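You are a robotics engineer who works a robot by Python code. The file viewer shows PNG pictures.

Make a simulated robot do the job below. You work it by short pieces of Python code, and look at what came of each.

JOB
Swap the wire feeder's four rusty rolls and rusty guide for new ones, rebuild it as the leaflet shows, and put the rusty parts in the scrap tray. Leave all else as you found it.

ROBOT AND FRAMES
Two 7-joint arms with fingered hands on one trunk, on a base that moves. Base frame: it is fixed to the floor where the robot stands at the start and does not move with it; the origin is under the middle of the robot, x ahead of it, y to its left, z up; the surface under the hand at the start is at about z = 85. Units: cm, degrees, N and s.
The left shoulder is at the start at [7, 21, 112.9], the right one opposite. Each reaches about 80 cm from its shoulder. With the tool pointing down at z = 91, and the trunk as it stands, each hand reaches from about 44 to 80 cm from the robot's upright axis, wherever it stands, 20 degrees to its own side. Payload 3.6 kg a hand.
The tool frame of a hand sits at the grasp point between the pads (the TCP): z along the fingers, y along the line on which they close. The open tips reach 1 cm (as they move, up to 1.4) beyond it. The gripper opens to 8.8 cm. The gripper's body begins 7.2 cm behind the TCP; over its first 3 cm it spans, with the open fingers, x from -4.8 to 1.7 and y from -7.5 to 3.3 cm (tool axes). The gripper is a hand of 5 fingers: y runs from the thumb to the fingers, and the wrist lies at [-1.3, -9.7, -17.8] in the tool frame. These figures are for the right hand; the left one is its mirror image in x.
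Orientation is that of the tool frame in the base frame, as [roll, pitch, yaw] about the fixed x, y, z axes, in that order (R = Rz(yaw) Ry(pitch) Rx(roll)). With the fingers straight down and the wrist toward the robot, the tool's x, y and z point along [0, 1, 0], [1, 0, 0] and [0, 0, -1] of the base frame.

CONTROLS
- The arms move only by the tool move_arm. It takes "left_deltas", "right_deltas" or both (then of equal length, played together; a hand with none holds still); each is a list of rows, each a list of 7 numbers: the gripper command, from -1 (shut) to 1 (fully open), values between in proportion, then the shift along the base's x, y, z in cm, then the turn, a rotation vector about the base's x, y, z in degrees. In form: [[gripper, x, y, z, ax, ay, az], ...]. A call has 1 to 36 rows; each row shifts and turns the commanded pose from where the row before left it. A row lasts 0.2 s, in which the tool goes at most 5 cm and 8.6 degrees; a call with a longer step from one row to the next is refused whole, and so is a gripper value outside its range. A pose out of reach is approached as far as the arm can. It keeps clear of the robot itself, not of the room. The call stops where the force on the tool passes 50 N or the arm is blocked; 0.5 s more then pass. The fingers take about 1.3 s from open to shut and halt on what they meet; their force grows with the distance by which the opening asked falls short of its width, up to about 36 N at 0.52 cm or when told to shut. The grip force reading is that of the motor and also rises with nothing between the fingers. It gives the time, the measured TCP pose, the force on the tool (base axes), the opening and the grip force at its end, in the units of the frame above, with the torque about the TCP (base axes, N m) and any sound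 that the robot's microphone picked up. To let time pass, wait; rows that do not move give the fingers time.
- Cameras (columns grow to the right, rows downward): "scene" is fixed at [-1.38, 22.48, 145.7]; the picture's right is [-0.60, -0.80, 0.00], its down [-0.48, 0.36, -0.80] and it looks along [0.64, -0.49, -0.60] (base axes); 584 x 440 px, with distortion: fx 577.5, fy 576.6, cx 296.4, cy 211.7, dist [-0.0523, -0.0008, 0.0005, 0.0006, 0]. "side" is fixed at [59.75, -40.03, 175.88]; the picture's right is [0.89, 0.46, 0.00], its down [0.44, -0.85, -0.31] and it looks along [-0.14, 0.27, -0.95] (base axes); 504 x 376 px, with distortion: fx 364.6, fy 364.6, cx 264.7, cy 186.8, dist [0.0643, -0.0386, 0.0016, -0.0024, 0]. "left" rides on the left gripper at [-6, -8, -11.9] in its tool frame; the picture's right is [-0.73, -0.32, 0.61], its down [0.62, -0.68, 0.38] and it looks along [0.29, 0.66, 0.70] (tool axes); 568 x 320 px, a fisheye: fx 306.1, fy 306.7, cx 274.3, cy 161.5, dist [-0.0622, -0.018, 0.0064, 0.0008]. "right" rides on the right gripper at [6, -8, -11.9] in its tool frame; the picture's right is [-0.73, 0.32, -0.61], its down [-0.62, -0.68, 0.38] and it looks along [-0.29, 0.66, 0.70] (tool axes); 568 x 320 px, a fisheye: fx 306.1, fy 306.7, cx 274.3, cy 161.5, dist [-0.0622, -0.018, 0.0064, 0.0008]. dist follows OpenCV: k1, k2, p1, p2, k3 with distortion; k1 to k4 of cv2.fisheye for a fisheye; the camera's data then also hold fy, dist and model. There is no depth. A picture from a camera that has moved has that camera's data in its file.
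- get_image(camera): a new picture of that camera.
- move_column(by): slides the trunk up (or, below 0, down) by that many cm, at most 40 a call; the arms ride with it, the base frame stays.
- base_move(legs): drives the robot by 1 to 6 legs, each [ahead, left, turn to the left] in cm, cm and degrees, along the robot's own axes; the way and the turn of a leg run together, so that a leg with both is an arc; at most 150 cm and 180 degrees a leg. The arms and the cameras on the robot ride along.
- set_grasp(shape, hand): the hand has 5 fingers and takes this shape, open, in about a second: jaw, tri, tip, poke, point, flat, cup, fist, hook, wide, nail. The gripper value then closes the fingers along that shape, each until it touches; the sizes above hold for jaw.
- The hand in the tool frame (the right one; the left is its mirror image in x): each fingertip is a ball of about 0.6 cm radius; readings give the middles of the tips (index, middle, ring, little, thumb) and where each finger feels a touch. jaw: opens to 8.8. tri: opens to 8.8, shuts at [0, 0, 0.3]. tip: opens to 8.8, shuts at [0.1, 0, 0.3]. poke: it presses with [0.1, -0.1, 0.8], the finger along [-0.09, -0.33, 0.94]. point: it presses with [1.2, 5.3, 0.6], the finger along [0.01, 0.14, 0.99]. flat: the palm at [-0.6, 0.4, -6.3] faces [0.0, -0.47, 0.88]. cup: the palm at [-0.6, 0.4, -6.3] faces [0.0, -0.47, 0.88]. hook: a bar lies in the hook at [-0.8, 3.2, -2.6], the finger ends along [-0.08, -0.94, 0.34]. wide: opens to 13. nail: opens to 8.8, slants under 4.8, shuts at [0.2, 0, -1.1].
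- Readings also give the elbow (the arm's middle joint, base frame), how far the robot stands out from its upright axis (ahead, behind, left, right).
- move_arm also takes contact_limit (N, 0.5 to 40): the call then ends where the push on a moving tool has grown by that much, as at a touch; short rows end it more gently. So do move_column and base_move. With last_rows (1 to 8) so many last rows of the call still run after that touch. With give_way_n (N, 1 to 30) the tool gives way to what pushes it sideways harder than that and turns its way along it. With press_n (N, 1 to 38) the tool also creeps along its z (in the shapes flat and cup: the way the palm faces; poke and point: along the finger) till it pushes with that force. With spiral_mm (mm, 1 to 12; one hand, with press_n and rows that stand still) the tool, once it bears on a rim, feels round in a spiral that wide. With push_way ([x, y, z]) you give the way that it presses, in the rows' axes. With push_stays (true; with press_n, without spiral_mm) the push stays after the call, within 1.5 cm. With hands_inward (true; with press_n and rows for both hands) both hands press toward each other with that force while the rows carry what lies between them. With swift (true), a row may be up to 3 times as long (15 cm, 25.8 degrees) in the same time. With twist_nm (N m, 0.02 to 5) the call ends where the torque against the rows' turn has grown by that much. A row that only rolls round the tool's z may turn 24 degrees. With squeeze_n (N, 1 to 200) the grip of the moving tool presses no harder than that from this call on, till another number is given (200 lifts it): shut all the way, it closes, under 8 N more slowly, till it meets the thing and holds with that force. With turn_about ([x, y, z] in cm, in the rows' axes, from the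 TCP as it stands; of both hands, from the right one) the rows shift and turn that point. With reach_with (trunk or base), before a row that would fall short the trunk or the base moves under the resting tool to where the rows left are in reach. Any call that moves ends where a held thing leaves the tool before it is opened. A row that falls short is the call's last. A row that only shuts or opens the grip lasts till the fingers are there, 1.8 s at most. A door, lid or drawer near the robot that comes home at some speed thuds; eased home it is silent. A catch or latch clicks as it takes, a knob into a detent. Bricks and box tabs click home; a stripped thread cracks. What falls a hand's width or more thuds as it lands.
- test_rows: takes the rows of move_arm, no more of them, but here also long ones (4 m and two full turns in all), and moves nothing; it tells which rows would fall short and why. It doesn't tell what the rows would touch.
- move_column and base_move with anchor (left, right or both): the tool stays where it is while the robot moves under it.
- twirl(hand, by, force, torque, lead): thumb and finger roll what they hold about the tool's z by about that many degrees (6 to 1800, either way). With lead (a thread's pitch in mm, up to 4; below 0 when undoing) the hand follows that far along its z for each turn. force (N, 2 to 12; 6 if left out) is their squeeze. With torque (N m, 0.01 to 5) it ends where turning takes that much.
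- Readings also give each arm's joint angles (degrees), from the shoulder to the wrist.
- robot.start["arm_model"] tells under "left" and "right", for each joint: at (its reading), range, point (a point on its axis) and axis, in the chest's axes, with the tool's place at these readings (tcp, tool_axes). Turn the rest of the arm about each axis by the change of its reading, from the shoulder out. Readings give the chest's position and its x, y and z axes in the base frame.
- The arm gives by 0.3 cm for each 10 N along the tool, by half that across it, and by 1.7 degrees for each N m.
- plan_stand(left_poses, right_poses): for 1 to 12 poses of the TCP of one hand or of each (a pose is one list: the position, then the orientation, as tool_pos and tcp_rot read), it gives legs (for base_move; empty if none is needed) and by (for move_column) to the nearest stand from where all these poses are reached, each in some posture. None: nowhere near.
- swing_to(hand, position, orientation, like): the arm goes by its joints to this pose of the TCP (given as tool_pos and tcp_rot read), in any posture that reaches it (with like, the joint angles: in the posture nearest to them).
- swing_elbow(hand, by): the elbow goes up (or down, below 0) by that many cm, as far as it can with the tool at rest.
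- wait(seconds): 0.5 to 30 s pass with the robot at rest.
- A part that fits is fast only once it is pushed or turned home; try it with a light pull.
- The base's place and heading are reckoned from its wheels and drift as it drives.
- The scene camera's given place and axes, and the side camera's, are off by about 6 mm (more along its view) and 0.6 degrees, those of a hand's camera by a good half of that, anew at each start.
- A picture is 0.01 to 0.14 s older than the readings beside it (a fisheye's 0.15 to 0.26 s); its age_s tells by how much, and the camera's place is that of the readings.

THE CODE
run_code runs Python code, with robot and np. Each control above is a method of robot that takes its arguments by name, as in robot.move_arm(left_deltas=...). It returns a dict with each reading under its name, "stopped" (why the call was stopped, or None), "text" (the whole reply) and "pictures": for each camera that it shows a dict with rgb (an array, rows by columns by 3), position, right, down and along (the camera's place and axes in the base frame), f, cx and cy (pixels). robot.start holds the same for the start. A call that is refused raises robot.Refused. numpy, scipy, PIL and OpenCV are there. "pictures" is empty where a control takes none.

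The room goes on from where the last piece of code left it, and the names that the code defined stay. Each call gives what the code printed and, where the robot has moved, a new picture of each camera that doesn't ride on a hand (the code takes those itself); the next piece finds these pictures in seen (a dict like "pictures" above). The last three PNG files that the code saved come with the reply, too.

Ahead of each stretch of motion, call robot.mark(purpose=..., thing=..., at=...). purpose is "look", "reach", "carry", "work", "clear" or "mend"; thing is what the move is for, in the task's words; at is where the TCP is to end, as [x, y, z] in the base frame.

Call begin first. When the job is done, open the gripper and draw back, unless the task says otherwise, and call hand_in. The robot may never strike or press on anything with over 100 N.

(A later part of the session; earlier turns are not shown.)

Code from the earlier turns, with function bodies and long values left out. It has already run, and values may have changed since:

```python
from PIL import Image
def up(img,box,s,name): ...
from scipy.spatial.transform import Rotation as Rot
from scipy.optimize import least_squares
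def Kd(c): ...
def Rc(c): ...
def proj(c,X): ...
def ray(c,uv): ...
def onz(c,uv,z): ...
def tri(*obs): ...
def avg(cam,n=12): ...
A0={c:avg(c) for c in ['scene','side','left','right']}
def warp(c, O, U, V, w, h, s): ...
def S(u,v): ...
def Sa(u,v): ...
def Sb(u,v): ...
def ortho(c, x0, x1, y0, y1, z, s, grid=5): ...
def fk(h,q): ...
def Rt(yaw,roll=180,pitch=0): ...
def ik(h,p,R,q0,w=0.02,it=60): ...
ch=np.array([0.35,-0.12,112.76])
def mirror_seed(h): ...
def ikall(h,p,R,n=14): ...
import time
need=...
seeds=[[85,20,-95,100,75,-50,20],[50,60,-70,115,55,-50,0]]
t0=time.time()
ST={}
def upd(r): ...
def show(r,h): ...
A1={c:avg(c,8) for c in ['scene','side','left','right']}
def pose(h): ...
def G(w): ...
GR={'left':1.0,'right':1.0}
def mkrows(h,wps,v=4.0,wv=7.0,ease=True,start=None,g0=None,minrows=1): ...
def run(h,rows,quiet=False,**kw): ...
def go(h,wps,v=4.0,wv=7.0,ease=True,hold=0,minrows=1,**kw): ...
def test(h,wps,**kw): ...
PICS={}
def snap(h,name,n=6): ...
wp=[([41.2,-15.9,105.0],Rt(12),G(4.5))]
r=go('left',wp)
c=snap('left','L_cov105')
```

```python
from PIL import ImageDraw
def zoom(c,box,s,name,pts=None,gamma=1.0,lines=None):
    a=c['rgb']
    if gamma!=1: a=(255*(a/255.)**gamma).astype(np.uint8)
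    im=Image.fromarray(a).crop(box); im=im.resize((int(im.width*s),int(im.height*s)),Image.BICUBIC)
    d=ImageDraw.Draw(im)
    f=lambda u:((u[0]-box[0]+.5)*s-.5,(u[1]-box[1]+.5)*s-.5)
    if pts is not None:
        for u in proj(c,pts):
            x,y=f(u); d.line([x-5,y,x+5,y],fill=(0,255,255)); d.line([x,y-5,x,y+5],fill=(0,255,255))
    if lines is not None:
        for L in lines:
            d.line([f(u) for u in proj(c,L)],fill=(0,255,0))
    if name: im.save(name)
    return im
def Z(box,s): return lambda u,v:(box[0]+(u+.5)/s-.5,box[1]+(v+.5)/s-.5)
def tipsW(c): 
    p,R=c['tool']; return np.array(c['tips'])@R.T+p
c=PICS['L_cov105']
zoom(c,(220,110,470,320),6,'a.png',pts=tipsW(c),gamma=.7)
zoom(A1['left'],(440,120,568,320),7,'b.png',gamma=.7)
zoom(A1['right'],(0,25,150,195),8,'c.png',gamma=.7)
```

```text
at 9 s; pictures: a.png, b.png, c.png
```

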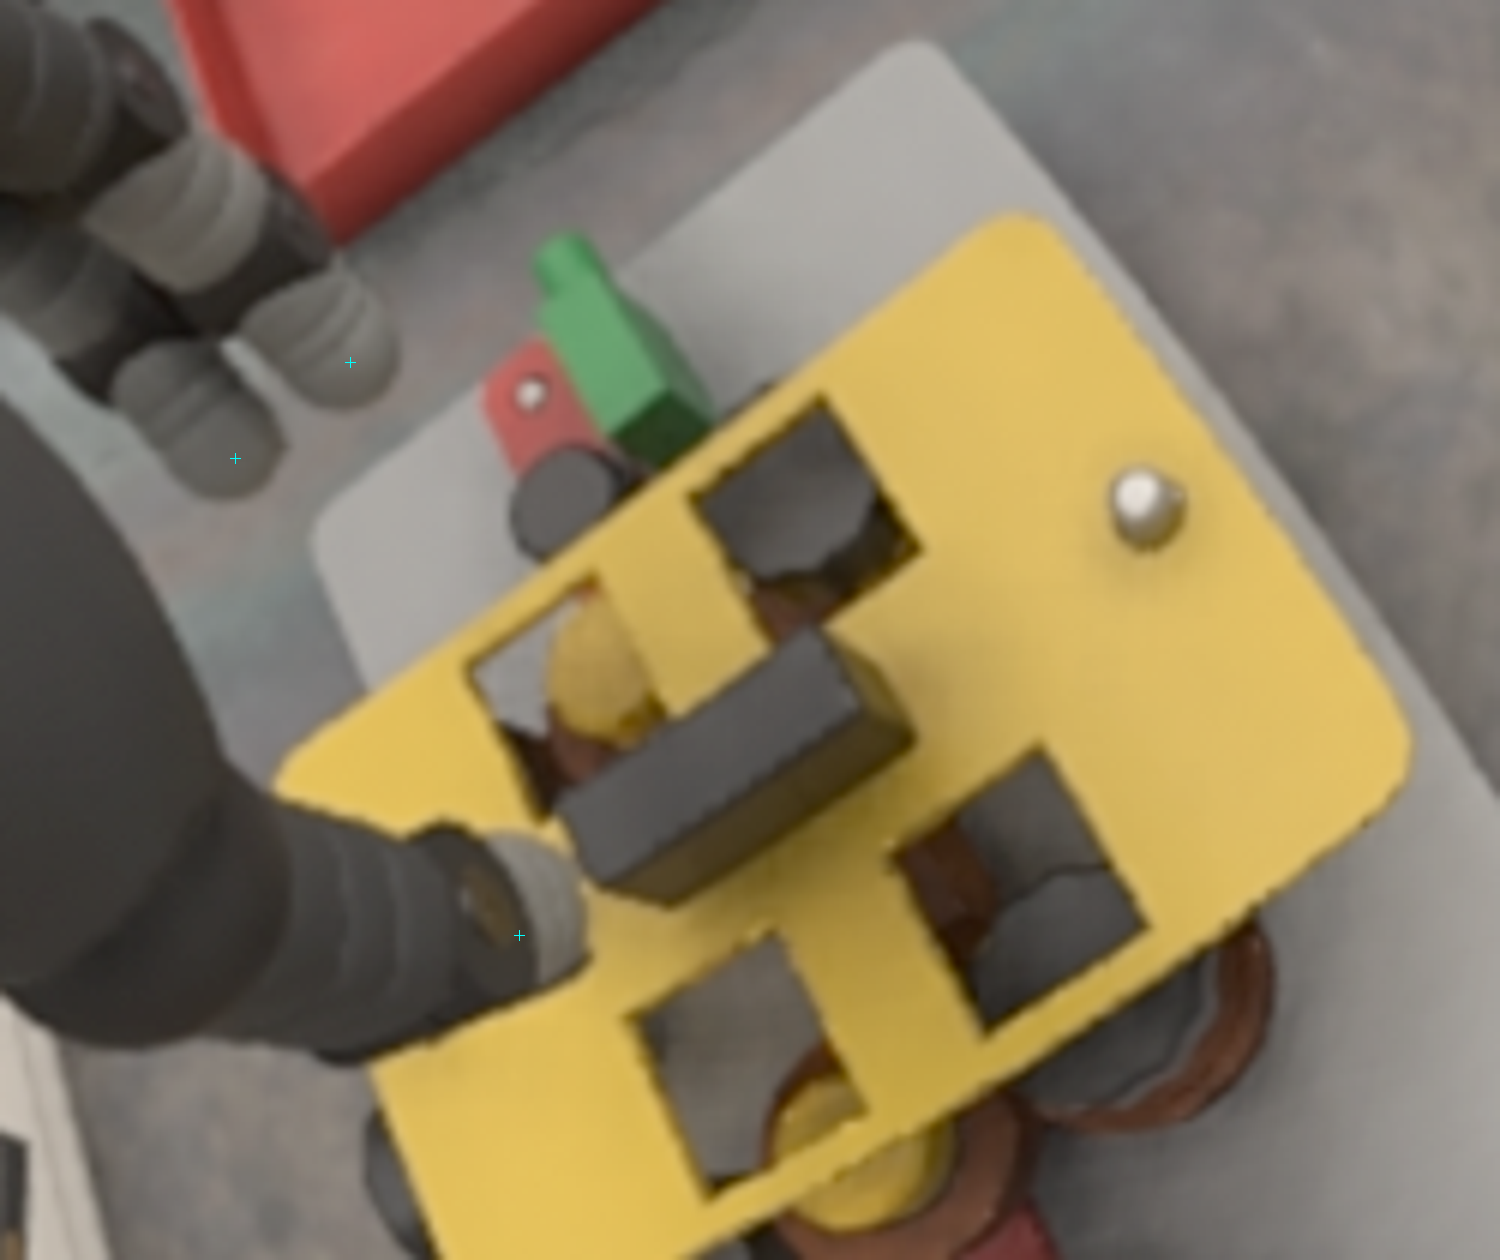

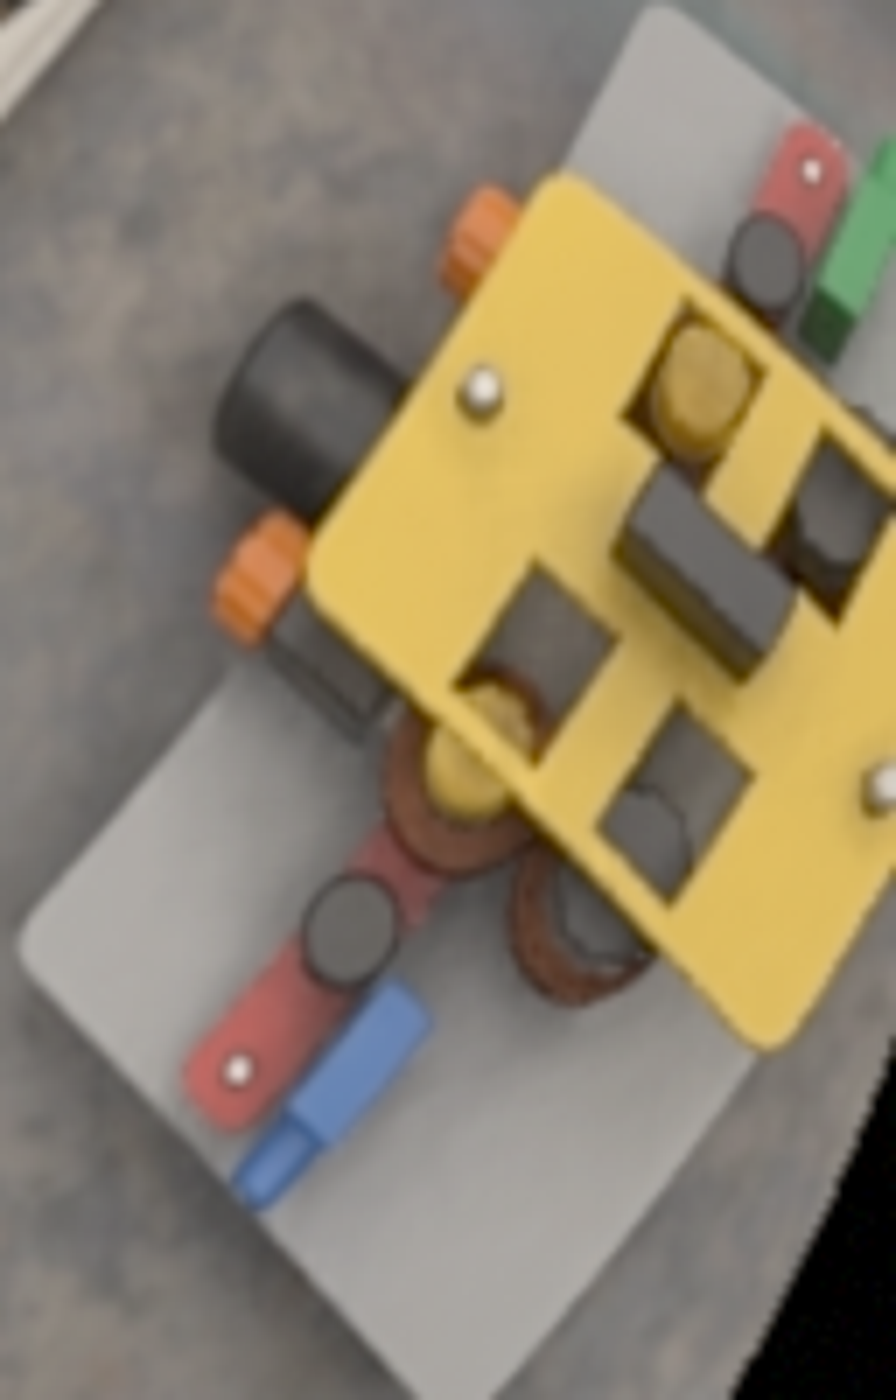

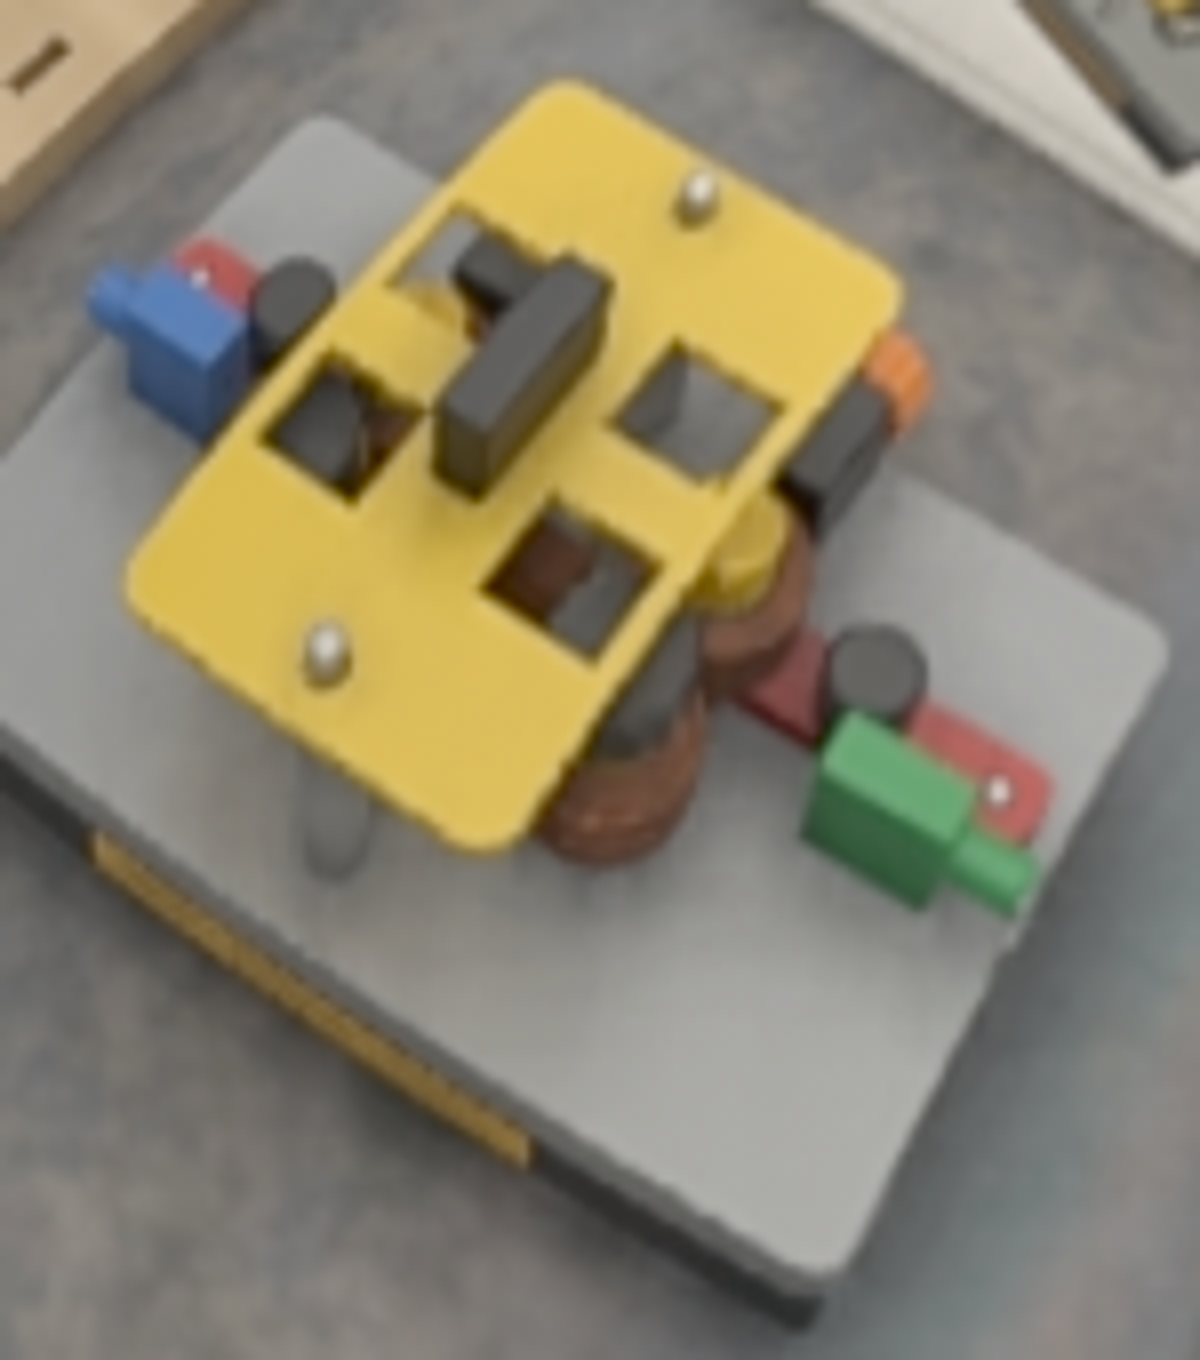

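```python
def reg(name,c,hand,tool=None):
    c=dict(c); c['hand']=hand; c['tool']=tool; PICS[name]=c
reg('scene',A0['scene'],'scene'); reg('side',A0['side'],'side')
reg('L1',A1['left'],'left',(np.array([47.62,2.41,120.72]),Rot.from_euler('xyz',[-179.9,-0.2,90.1],degrees=True).as_matrix()))
reg('R1',A1['right'],'right',(np.array([30.38,-40.77,117.72]),Rot.from_euler('xyz',[-179.9,-0.2,90.2],degrees=True).as_matrix()))
OBS=[]; TIPOBS=[]
def add(pic,f,d,sig=.5):
    for k,v in d.items(): OBS.append((pic,k,np.array(f(*v)),sig))
add('L_cov105',Z((220,110),6),dict(NRnr=(824,392),NRfr=(688,494),NRnl=(924,549),FRnr=(596,571),FRfr=(463,665),NLnr=(1040,741),NLfr=(888,851),NLnl=(1152,928),NLfl=(987,1040),FLnr=(777,927),FLfr=(626,1020),FLnl=(869,1110),FLfl=(708,1203),pinN=(1136,494),apR=(531,393),Hnr=(812,622),Hnl=(868,705),Hfr=(552,800),Hfl=(598,885),akR=(565,502),Gfi=(612,433),Gni=(668,388)))
add('L1',Z((440,120),7),dict(FRfr=(687,295),FRnr=(767,372),FRfl=(621,414),NRfr=(826,427),NRnl=(836,627),FLfr=(536,565),FLnr=(620,637),FLfl=(452,686),FLnl=(535,768),NLfr=(678,700),NLnr=(756,774),NLfl=(596,825),NLnl=(670,908),pinF=(483,386),apR=(812,170),apL=(238,1070),akL=(351,929),akR=(765,260)))
add('R1',Z((0,25),8),dict(FLfl=(461,204),FLnl=(386,286),NLfl=(333,349),NLnl=(259,437),NLnr=(352,505),NLfr=(426,410),FRfl=(677,339),FRnl=(609,421),FRfr=(787,408),FRnr=(716,492),NRfl=(554,493),NRnl=(480,588),NRnr=(594,666),NRfr=(665,570),pinF=(702,188),pinN=(326,641),apR=(998,791),akR=(878,668),Hfl=(568,252),Hfr=(613,278),Hnl=(434,400),Hnr=(483,433),Gfi=(853,710),Gni=(820,760)))
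add('scene',Z((215,205),6),dict(FLfl=(470,355),FLfr=(548,293),FLnr=(625,343),FLnl=(547,403),NLfl=(612,440),NLfr=(692,378),NLnr=(776,426),NLnl=(698,491),FRfr=(715,172),FRnr=(793,213),NRfr=(858,245),NRnr=(937,292),NRnl=(864,350),pinF=(504,190),pinN=(926,418),apL=(289,729),akL=(390,602),Hfl=(621,223),Hfr=(657,199),Hnr=(795,268),Hnl=(762,298)))
add('side',Z((180,110),8),dict(pinN=(296,425),pinF=(679,525),apL=(658,238),apR=(455,899),akL=(633,310),akR=(483,790),NLnl=(428,327),NLfl=(502,345),NLnr=(405,409),FLnl=(560,361),FLfl=(634,375),FLfr=(610,460),NRnl=(372,504),NRfl=(442,521),NRfr=(420,605),NRnr=(345,586),FRnl=(502,538),FRfl=(575,555),FRfr=(552,640),FRnr=(478,620)))
add('L1',Z((0,0),2),dict(lBL=(752,410),lBR=(1014,91),lTL=(474,156),bFR=(709,467)),.8)
add('R1',Z((0,0),2),dict(lBL=(156,17),lBR=(457,219)),.8)
add('scene',S,dict(lBL=(367,728),lBR=(840,455),lTR=(699,63),bFR=(294,778),sl1=(417,964),sl2=(329,1026),peg1=(472,1046)),.8)
add('scene',Z((0,0),1),dict(lTL=(56.5,97)),1)
add('side',Z((0,0),1),dict(lBR=(292.5,314.5),lTR=(395.5,351),lTL=(443,127)),.8)
add('side',Sb,dict(sl1=(458,768),sl2=(498,661),peg1=(328,698),bFR=(822,936)),.7)
f=Z((220,110),6)
for i,uv in [(0,(338,347)),(1,(227,440)),(4,(515,905))]: TIPOBS.append(('L_cov105',tipsW(PICS['L_cov105'])[i],np.array(f(*uv)),1.0))
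CAL={h:np.zeros(6) for h in ['left','right','scene','side']}
PT={}; PCOR={}
def cor(c,cal=None,pc=None):
    cal=CAL[c['hand']] if cal is None else cal
    R=Rc(c); q=dict(c)
    R2=Rot.from_rotvec(np.radians(cal[3:])).as_matrix()@R
    pos=c['position']+cal[:3]@R
    if pc is not None:
        Q=Rot.from_rotvec(np.radians(pc[3:])).as_matrix(); t=c['tool'][0]
        pos=t+Q@(pos-t)+pc[:3]; R2=R2@Q.T
    q['position']=pos; q['right'],q['down'],q['along']=R2
    return q
def C(name,own=True): return cor(PICS[name],pc=PCOR.get(name) if own else None)
def BA(verbose=True,psig=(.06,.12)):
    names=sorted({k for _,k,_,_ in OBS if sum(o[1]==k for o in OBS)>1})
    pics=sorted({o[0] for o in OBS}|{o[0] for o in TIPOBS}); hp=[p for p in pics if PICS[p]['hand'] in('left','right')]
    for k in names:
        if k not in PT: PT[k]=tri(*[(C(p),uv) for p,kk,uv,_ in OBS if kk==k])[0]
    hs=list(CAL); x0=np.r_[np.concatenate([CAL[h] for h in hs]),np.concatenate([PCOR.get(p,np.zeros(6)) for p in hp]),np.concatenate([PT[k] for k in names])]
    n1=24+6*len(hp)
    grp={p:[(names.index(k),uv,s) for pp,k,uv,s in OBS if pp==p and k in names] for p in pics}
    grp={p:(np.array([g[0] for g in v],int),np.array([g[1] for g in v]).reshape(-1,2),np.array([g[2] for g in v])) for p,v in grp.items()}
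    def fun(x,det=False):
        cal={h:x[6*i:6*i+6] for i,h in enumerate(hs)}; X=x[n1:].reshape(-1,3); out=[]; D={}
        for h in hs: out.append(cal[h]/(np.array([.35,.35,.35,.35,.35,.35]) if h in('left','right') else np.array([.7,.7,1.,.6,.6,.6])))
        for p in pics:
            pc=x[24+6*hp.index(p):30+6*hp.index(p)] if p in hp else None
            if pc is not None: out.append(pc/np.repeat(psig,3))
            idx,uv,s=grp[p]
            if len(idx):
                e=proj(cor(PICS[p],cal[PICS[p]['hand']],pc),X[idx])-uv; out.append((e/s[:,None]).ravel()); D[p]=(idx,e)
        for p,Xw,uv,s in TIPOBS: out.append((proj(cor(PICS[p],cal[PICS[p]['hand']]),Xw)[0]-uv)/s)
        return D if det else np.concatenate(out)
    r=least_squares(fun,x0,loss='soft_l1',f_scale=2,max_nfev=30); x=r.x
    for i,h in enumerate(hs): CAL[h]=x[6*i:6*i+6]
    for i,p in enumerate(hp): PCOR[p]=x[24+6*i:30+6*i]
    for i,k in enumerate(names): PT[k]=x[n1+3*i:n1+3*i+3]
    if verbose:
        for h in hs: print(h,CAL[h].round(2))
        for p,(idx,e) in fun(x,True).items(): 
            n=np.linalg.norm(e,axis=1); print(p,'rms %.2f'%np.sqrt((n**2).mean()),'worst',names[idx[n.argmax()]],n.max().round(1),PCOR[p].round(2) if p in PCOR else '')
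        print('tips',[(proj(cor(PICS[p]),Xw)[0]-uv).round(1).tolist() for p,Xw,uv,s in TIPOBS])
BA()
for k in PT: print(k,PT[k].round(2))
```

```text
left [ 0.08  0.19 -0.04  0.02  0.01 -0.07]
right [ 0.12 -0.37 -0.67  0.09  0.21 -0.42]
scene [ 0.02  0.02  0.33 -0.39 -0.09  0.09]
side [-0.1   0.04  0.18 -0.22 -0.14 -0.1 ]
L1 rms 0.29 worst FLfr 0.7 [-0.02  0.    0.01  0.    0.01 -0.01]
L_cov105 rms 0.33 worst NLfl 0.6 [ 0.02 -0.01 -0.02 -0.02 -0.01  0.04]
R1 rms 0.33 worst lBR 0.6 [-0.    0.01  0.02  0.04  0.02 -0.03]
scene rms 0.41 worst lTL 1.0 
side rms 0.33 worst lBR 0.7 
tips [[0.8, -1.0], [0.2, -0.4], [-0.7, 1.0]]
FLfl [ 43.37 -11.02  96.38]
FLfr [ 43.88 -13.64  96.41]
FLnl [ 41.13 -11.49  96.3 ]
FLnr [ 41.69 -14.14  96.23]
FRfl [ 44.52 -16.73  96.37]
FRfr [ 45.07 -19.35  96.34]
FRnl [ 42.32 -17.23  96.44]
FRnr [ 42.79 -19.75  96.36]
Gfi [ 43.3  -23.58  93.11]
Gni [ 42.14 -23.81  93.12]
Hfl [ 42.88 -14.88  98.42]
Hfr [ 43.13 -16.05  98.49]
Hnl [ 39.1  -15.57  98.48]
Hnr [ 39.41 -16.77  98.48]
NLfl [ 39.48 -11.84  96.31]
NLfr [ 39.98 -14.45  96.35]
NLnl [ 37.24 -12.29  96.31]
NLnr [ 37.79 -14.95  96.3 ]
NRfl [ 40.56 -17.62  96.48]
NRfr [ 41.14 -20.17  96.31]
NRnl [ 38.41 -17.94  96.28]
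NRnr [ 38.93 -20.59  96.27]
akL [41.53 -7.61 92.51]
akR [ 44.7  -23.19  92.48]
apL [40.85 -4.49 91.22]
apR [ 45.3  -26.29  91.2 ]
bFR [58.17  8.19 87.49]
lBL [60.49  2.82 86.37]
lBR [ 66.32 -38.45  86.08]
lTL [ 75.25   4.85 112.16]
lTR [ 81.05 -36.4  112.25]
peg1 [36.89  8.65 87.99]
pinF [ 46.81 -14.67  96.94]
pinN [ 35.54 -16.98  96.98]
sl1 [42.73  8.46 87.63]
sl2 [42.03 13.39 87.64]
at 9 s; pictures: none, as the robot has not moved
```

```python
r=go('left',[([41.13,-15.82,97.75],Rt(11.5),G(3.2))],v=2.5)
c=snap('left','L_cov98'); zoom(C('L_cov98'),(200,60,520,320),4.5,'a.png',pts=np.r_[tipsW(c),[PT[k] for k in PT]],gamma=.7)
```

```text
t 11.0 stop None pos [41.09, -15.84, 97.76] rot [179.8, 0.0, 11.5] F [-0.6, 0.2, 0.2] T [-0.01, -0.02, 0.01] w 3.17 ff 0.1 q [82.8, 4.2, -97.3, 74.9, 90.9, -43.7, -10.0]
  >> ["left joints allow a turn about the tool's z of: [50.0, -100.0]"]
at 11 s; pictures: scene, side, a.png
```

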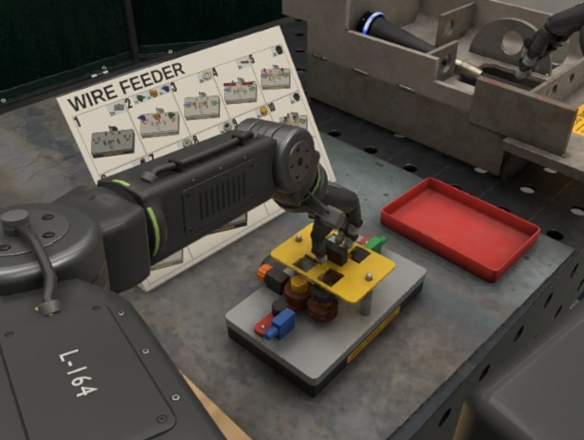

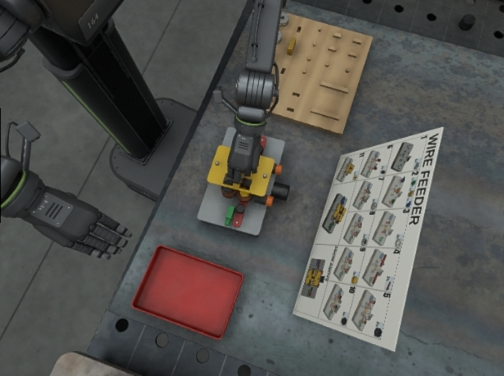

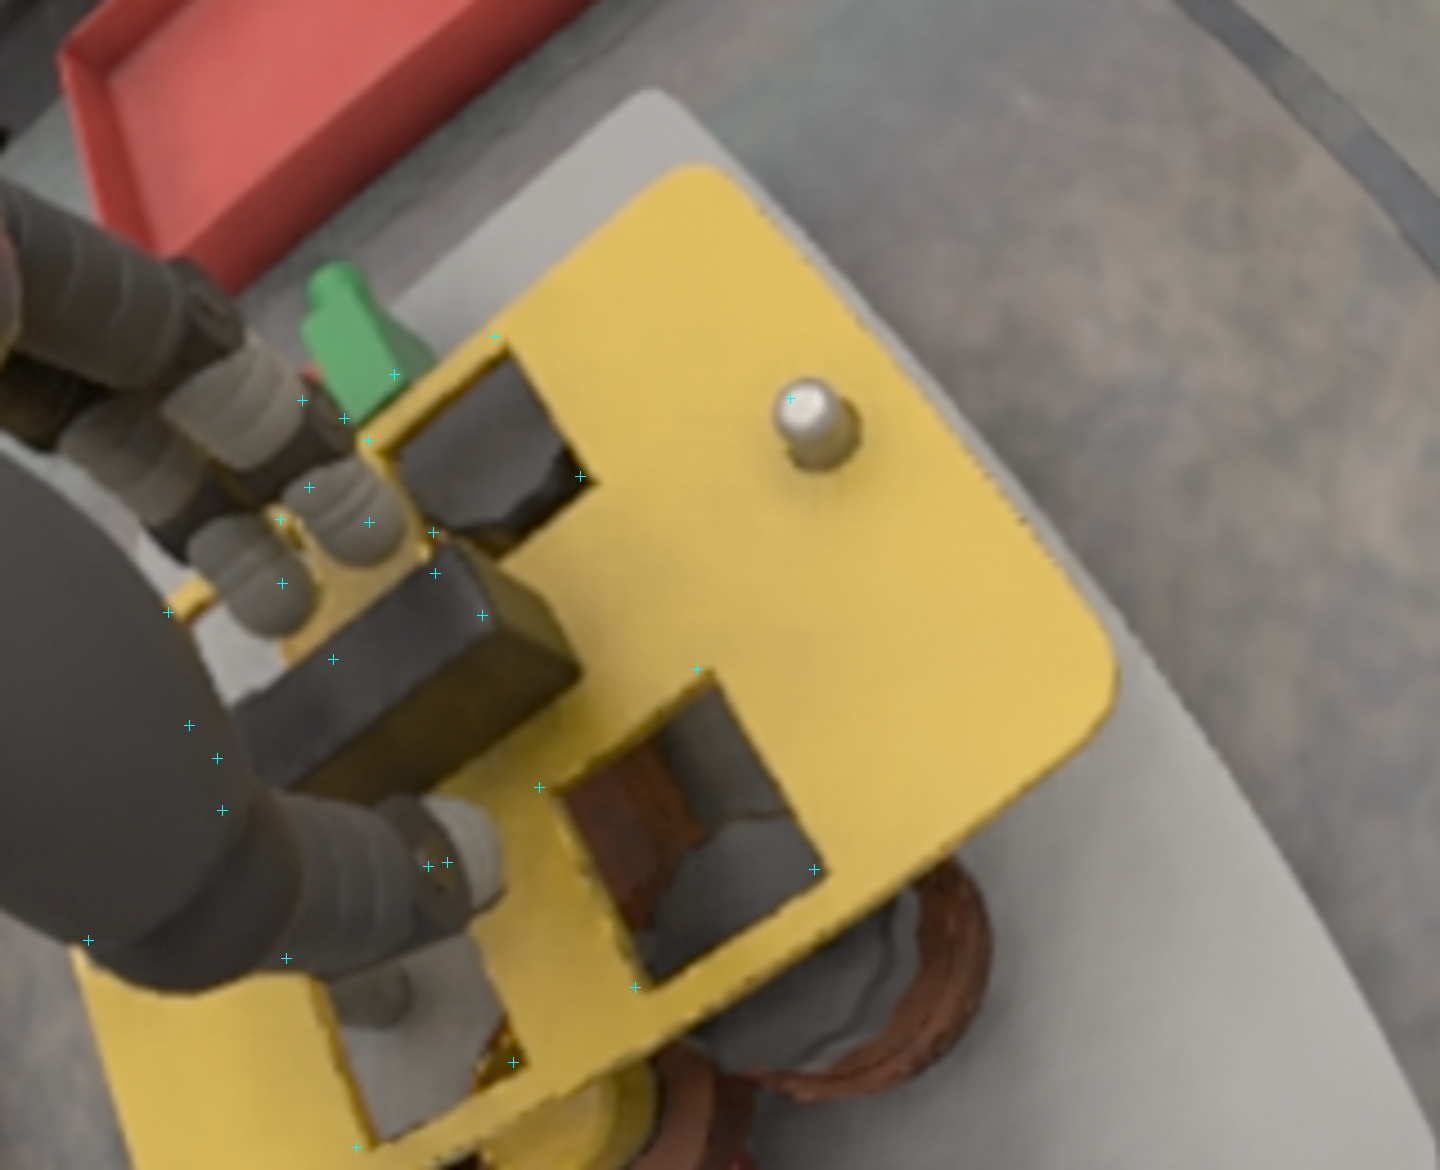

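```python
add('L_cov98',Z((200,60),4.5),dict(NRnr=(508,341),NRfr=(382,455),NRnl=(599,483),NLnr=(712,668),NLfr=(553,793),NLnl=(830,875),NLfl=(650,993),FLnl=(530,1066),FLfl=(372,1153),pinN=(802,404),Hnr=(447,540),Hnl=(496,616)))
f=Z((200,60),4.5)
for i,uv in [(0,(360,518)),(1,(272,592))]: TIPOBS.append(('L_cov98',tipsW(PICS['L_cov98'])[i],np.array(f(*uv)),1.0))
BA(psig=(.08,.2))
for k in ['pinN','pinF','Hnr','Hnl','Hfl','Hfr','NLnl','lBR','sl1']: print(k,PT[k].round(2))
robot.mark(purpose='reach',thing='cover of the wire feeder',at=[41.1,-15.8,97.7])
r=run('left',[[-1,0,0,0,0,0,0]],squeeze_n=20)
print(r['text'])
```

```text
left [ 0.11  0.21  0.04 -0.03 -0.03 -0.17]
right [ 0.13 -0.24 -0.63  0.15  0.22 -0.38]
scene [ 0.02  0.    0.17 -0.25 -0.09  0.05]
side [-0.11  0.16  0.03 -0.22 -0.15 -0.15]
L1 rms 0.30 worst FLfr 0.7 [-0.03  0.01  0.02  0.04  0.04  0.03]
L_cov105 rms 0.35 worst NRfr 0.7 [-0.02  0.02 -0.09  0.05  0.06  0.13]
L_cov98 rms 0.43 worst NRfr 1.0 [ 0.05 -0.04  0.04 -0.12 -0.06 -0.08]
R1 rms 0.35 worst Hnr 0.7 [-0.01  0.01  0.03  0.11  0.06 -0.09]
scene rms 0.46 worst lTL 1.0 
side rms 0.34 worst lBR 0.7 
tips [[-0.0, -1.0], [-0.7, -0.3], [-1.3, 1.3], [1.2, 1.1], [1.5, -1.8]]
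pinN [ 35.52 -17.01  96.75]
pinF [ 46.83 -14.69  96.7 ]
Hnr [ 39.41 -16.79  98.25]
Hnl [ 39.07 -15.6   98.31]
Hfl [ 42.88 -14.9   98.19]
Hfr [ 43.13 -16.08  98.26]
NLnl [ 37.21 -12.28  96.08]
lBR [ 66.42 -38.59  85.71]
sl1 [42.76  8.55 87.35]
t 12.9 stop None pos [41.12, -15.88, 97.77] rot [179.8, 0.0, 11.5] F [1.2, -1.9, -0.7] T [0.0, -0.03, 0.04] w 0.74 ff 20.0 q [82.8, 4.3, -97.2, 75.0, 90.9, -43.6, -9.9]
  >> ["left joints allow a turn about the tool's z of: [50.0, -100.0]"]
clock: 12.9
left_tool_pos: [41.12, -15.88, 97.77]
left_tcp_rot: [179.8, 0.0, 11.5]
left_wrist_force: [1.2, -1.9, -0.7]
left_mean force: [0.1, -1.25, 0.03]
left_wrist_torque: [0.0, -0.03, 0.04]
left_width: 0.74
left_finger_force: 20.0
left_shape: tri
left_fingertips: [[-0.75, 0.94, 0.42], [0.63, 1.02, 0.33], [2.08, -0.55, -5.1], [3.01, -0.68, -5.51], [0.04, -1.08, 0.11]]
left_touch: [[-0.69, 0.62, 0.39], [0.66, 0.66, 0.27], -, -, [-0.02, -0.79, 0.23]]
left_joint angles: [82.8, 4.3, -97.2, 75.0, 90.9, -43.6, -9.9]
left_elbow: [28.31, 20.36, 120.35]
right_tool_pos: [30.55, -40.9, 117.52]
right_tcp_rot: [-179.9, -0.2, 90.2]
right_wrist_force: [-0.2, 0.1, 0.4]
right_mean force: [-0.02, -0.09, 0.07]
right_wrist_torque: [0.02, 0.03, 0.0]
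right_width: 8.75
right_finger_force: 0.1
right_shape: jaw
right_fingertips: [[0.49, 4.88, 0.16], [-0.96, 5.03, 0.31], [-2.31, 4.99, -0.01], [-3.58, 4.8, -1.56], [-0.06, -5.04, 0.1]]
right_joint angles: [-55.5, 79.8, 82.0, 125.6, 84.2, -81.2, 25.8]
right_elbow: [-4.31, -51.53, 122.9]
left joints allow a turn about the tool's z of: [50.0, -100.0]
trunk travel left (down, up): [-78.5, 15.5]
robot x, y, heading: [-9.37, -0.0, 0.2]
stands out: [55.9, 26.7, 27.0, 58.3]
chest position: [-8.99, -0.24, 124.8]
chest axes: [[1.0, 0.0012, -0.0026], [-0.0012, 1.0, 0.0024], [0.0026, -0.0024, 1.0]]
at 13 s; pictures: scene, side
```

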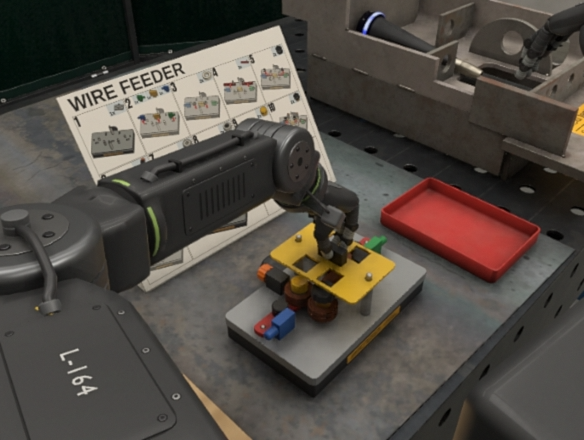

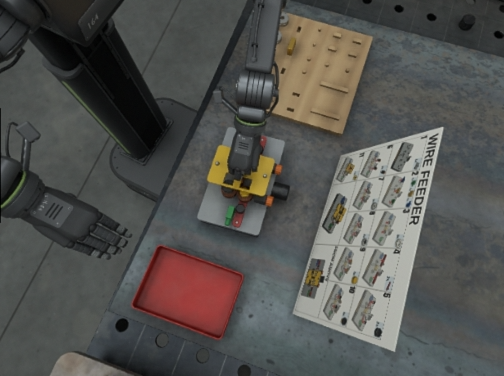

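```python
c=snap('left','L_covgrip'); COVPOSE=pose('left')
robot.mark(purpose='carry',thing='cover of the wire feeder',at=[51,16,90])
r=run('left',[[-1,0,0,.4,0,0,0]]*3+[[-1,0,0,.6,0,0,0]]*3,contact_limit=22)
c=snap('left','L_covup'); 
a=zoom(C('L_covgrip'),(200,60,520,320),2.5,None,gamma=.7); b=zoom(C('L_covup'),(200,60,520,320),2.5,None,gamma=.7)
def side_by_side(ims,name):
    W=sum(i.width for i in ims); H=max(i.height for i in ims); o=Image.new('RGB',(W,H)); x=0
    for i in ims: o.paste(i,(x,0)); x+=i.width
    o.save(name)
side_by_side([a,b],'a.png')
zoom(snap('scene','tmp'),(215,185,435,395),5,'b.png',gamma=.7)
```

```text
t 14.8 stop None pos [41.23, -15.81, 100.71] rot [179.8, -0.1, 11.5] F [0.0, 0.2, -0.7] T [0.0, -0.02, -0.01] w 0.73 ff 19.6 q [85.4, 5.0, -95.3, 76.9, 91.8, -46.4, -8.6]
  >> ["left joints allow a turn about the tool's z of: [50.0, -110.0]"]
at 15 s; pictures: scene, side, a.png, b.png
```

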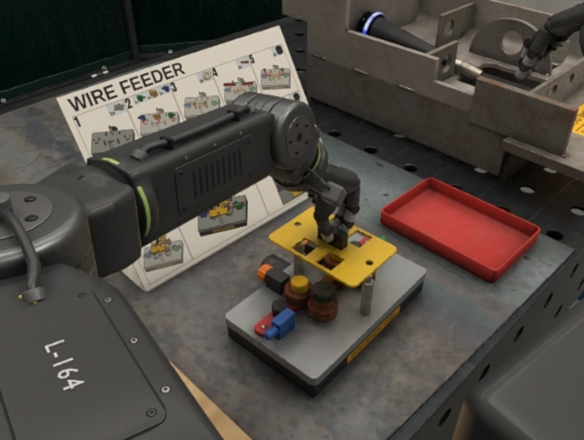

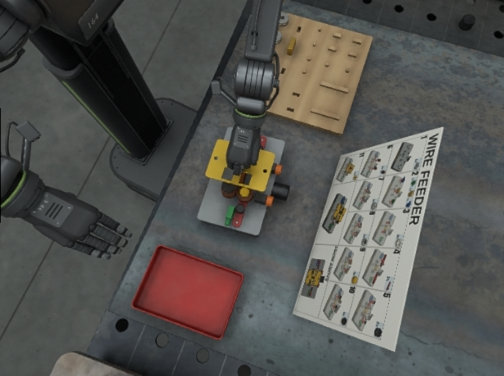

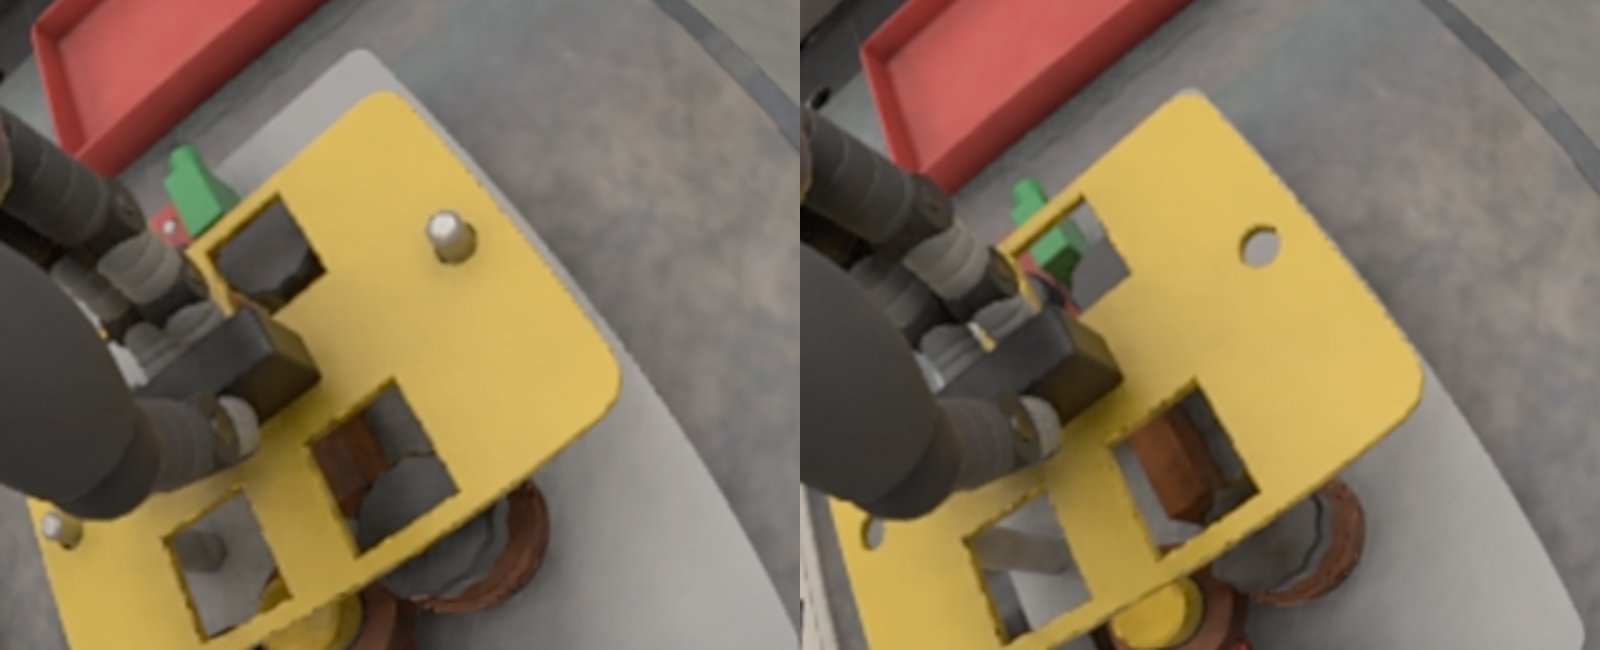

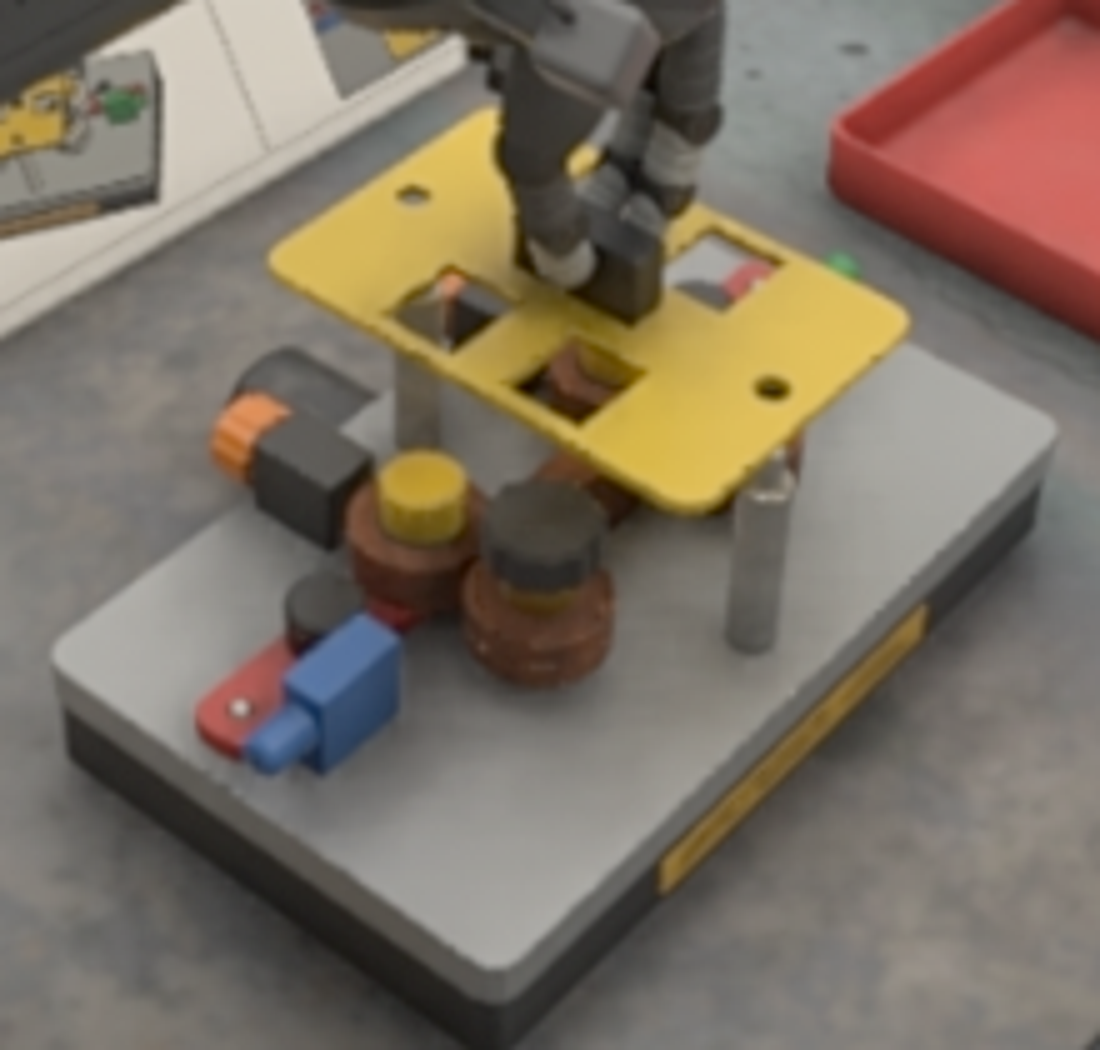

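```python
c=snap('side','side2'); c2=C('side2')
Image.fromarray(ortho(c2,22,60,2,42,87.7,32,grid=2)).save('a.png')
zoom(C('scene'),(0,300,260,440),5,'b.png')
zoom(C('L1'),(250,220,430,320),6,'c.png')
```

```text
at 15 s; pictures: a.png, b.png, c.png
```

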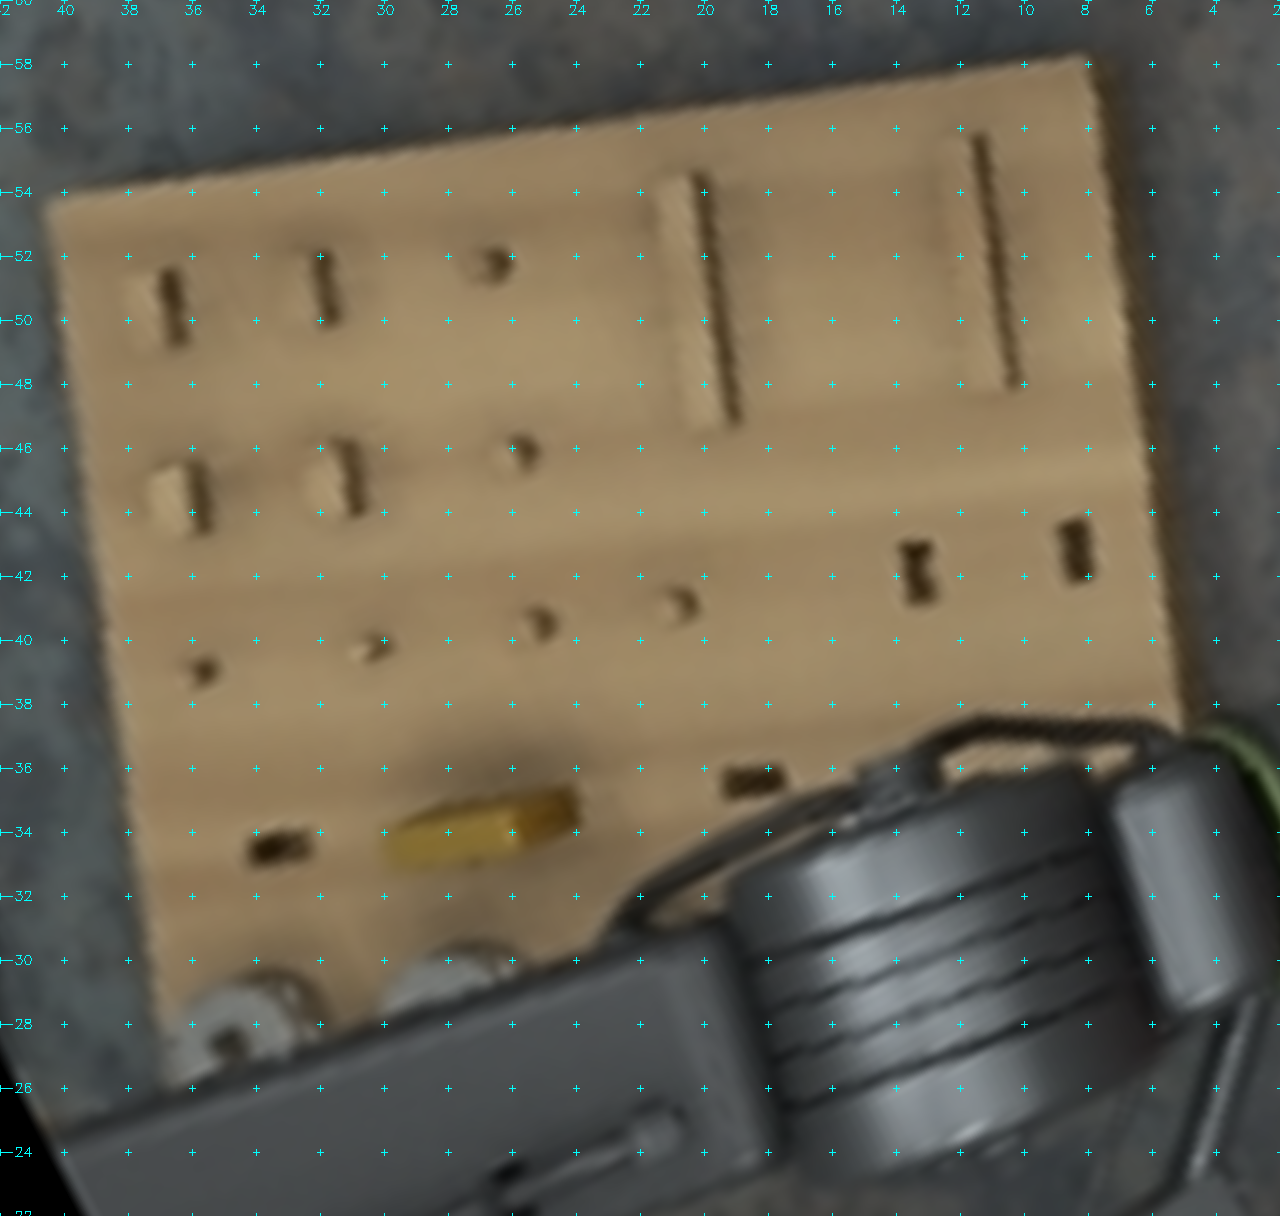

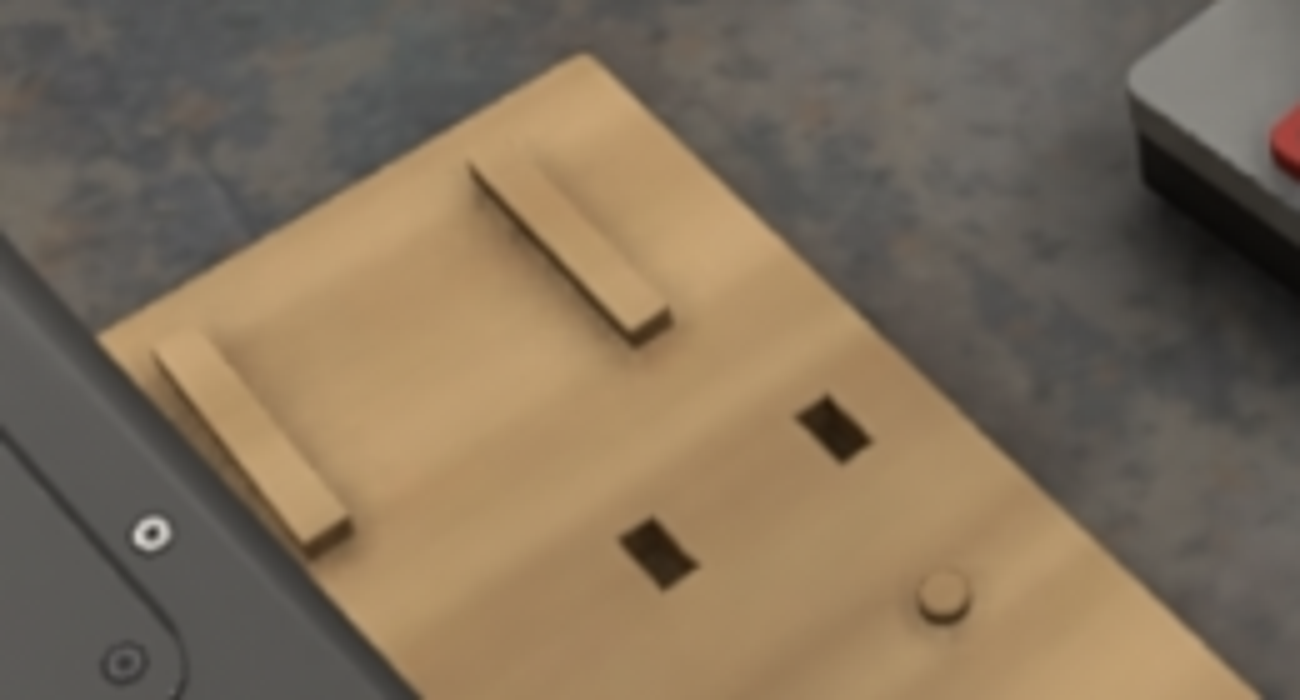

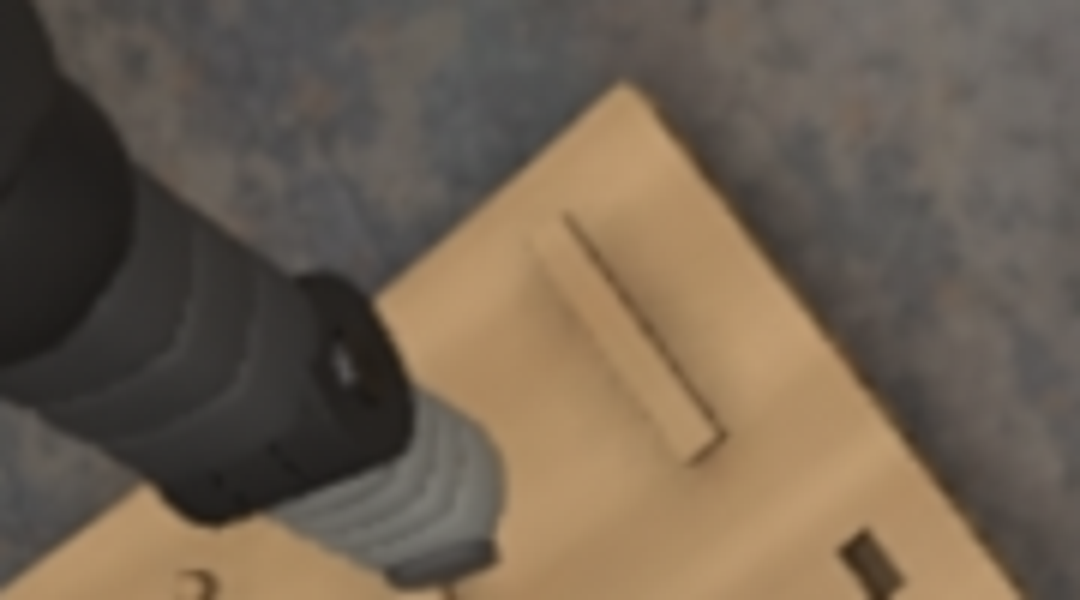

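```python
f=Z((0,300),5); g=Z((250,220),6)
print(tri((C('scene'),f(667,305)),(C('L1'),g(720,432))), tri((C('scene'),f(630,330)),(C('L1'),g(688,460))))
for uv in [(630,330),(667,305),(468,160),(305,545),(348,515),(152,352)]: print(onz(C('scene'),f(*uv),88.0).round(2))
f=Z((220,110),6)
E=np.array([onz(C('L_cov105'),f(*uv),96.1) for uv in [(900,285),(400,687),(1300,868),(800,1195),(1100,290),(1350,630)]])
FC=(PT['pinN']+PT['pinF'])/2; d=PT['pinF']-PT['pinN']; FY=np.degrees(np.arctan2(d[1],d[0])); print(FC,FY)
def ab(X):
    X=np.atleast_2d(X); t=np.radians(FY); D=X[:,:2]-FC[:2]
    return np.c_[D@[np.cos(t),np.sin(t)],D@[-np.sin(t),np.cos(t)],X[:,2]].round(2)
def W(a,b,z):
    t=np.radians(FY); return np.array([FC[0]+a*np.cos(t)-b*np.sin(t),FC[1]+a*np.sin(t)+b*np.cos(t),z])
print(ab(E))
for y in (7.5,97.5): test('left',[([43,-12,101.5],None),([51.2,15.7,93],Rt(y)),([51.2,15.7,90],Rt(y))])
```

```text
(array([48.19, 10.33, 87.93]), array([0.02, 0.02])) (array([47.98, 11.41, 87.97]), array([0.02, 0.02]))
[47.97 11.44 88.  ]
[48.15 10.36 88.  ]
[55.77 12.56 88.  ]
[46.67 20.17 88.  ]
[46.87 19.06 88.  ]
[54.42 21.34 88.  ]
[ 41.17549415 -15.84766328  96.72665912] 11.604259867549494
[[-4.86 -4.76 96.1 ]
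 [ 4.18 -4.58 96.1 ]
 [-4.98  4.79 96.1 ]
 [ 2.04  4.8  96.1 ]
 [-6.93 -2.78 96.1 ]
 [-6.94  2.86 96.1 ]]
every row is in reach
left fingertips at the last pose, as now bent (base frame): [[50.5, 14.6, 89.6], [51.9, 14.8, 89.7], [53.1, 16.3, 95.5], [54.1, 16.5, 95.9], [50.9, 16.7, 89.8]]
every row is in reach
left fingertips at the last pose, as now bent (base frame): [[52.0, 15.1, 89.6], [51.8, 16.4, 89.7], [50.4, 17.7, 95.5], [50.1, 18.6, 95.9], [50.0, 15.5, 89.8]]
at 15 s; pictures: scene, side
```

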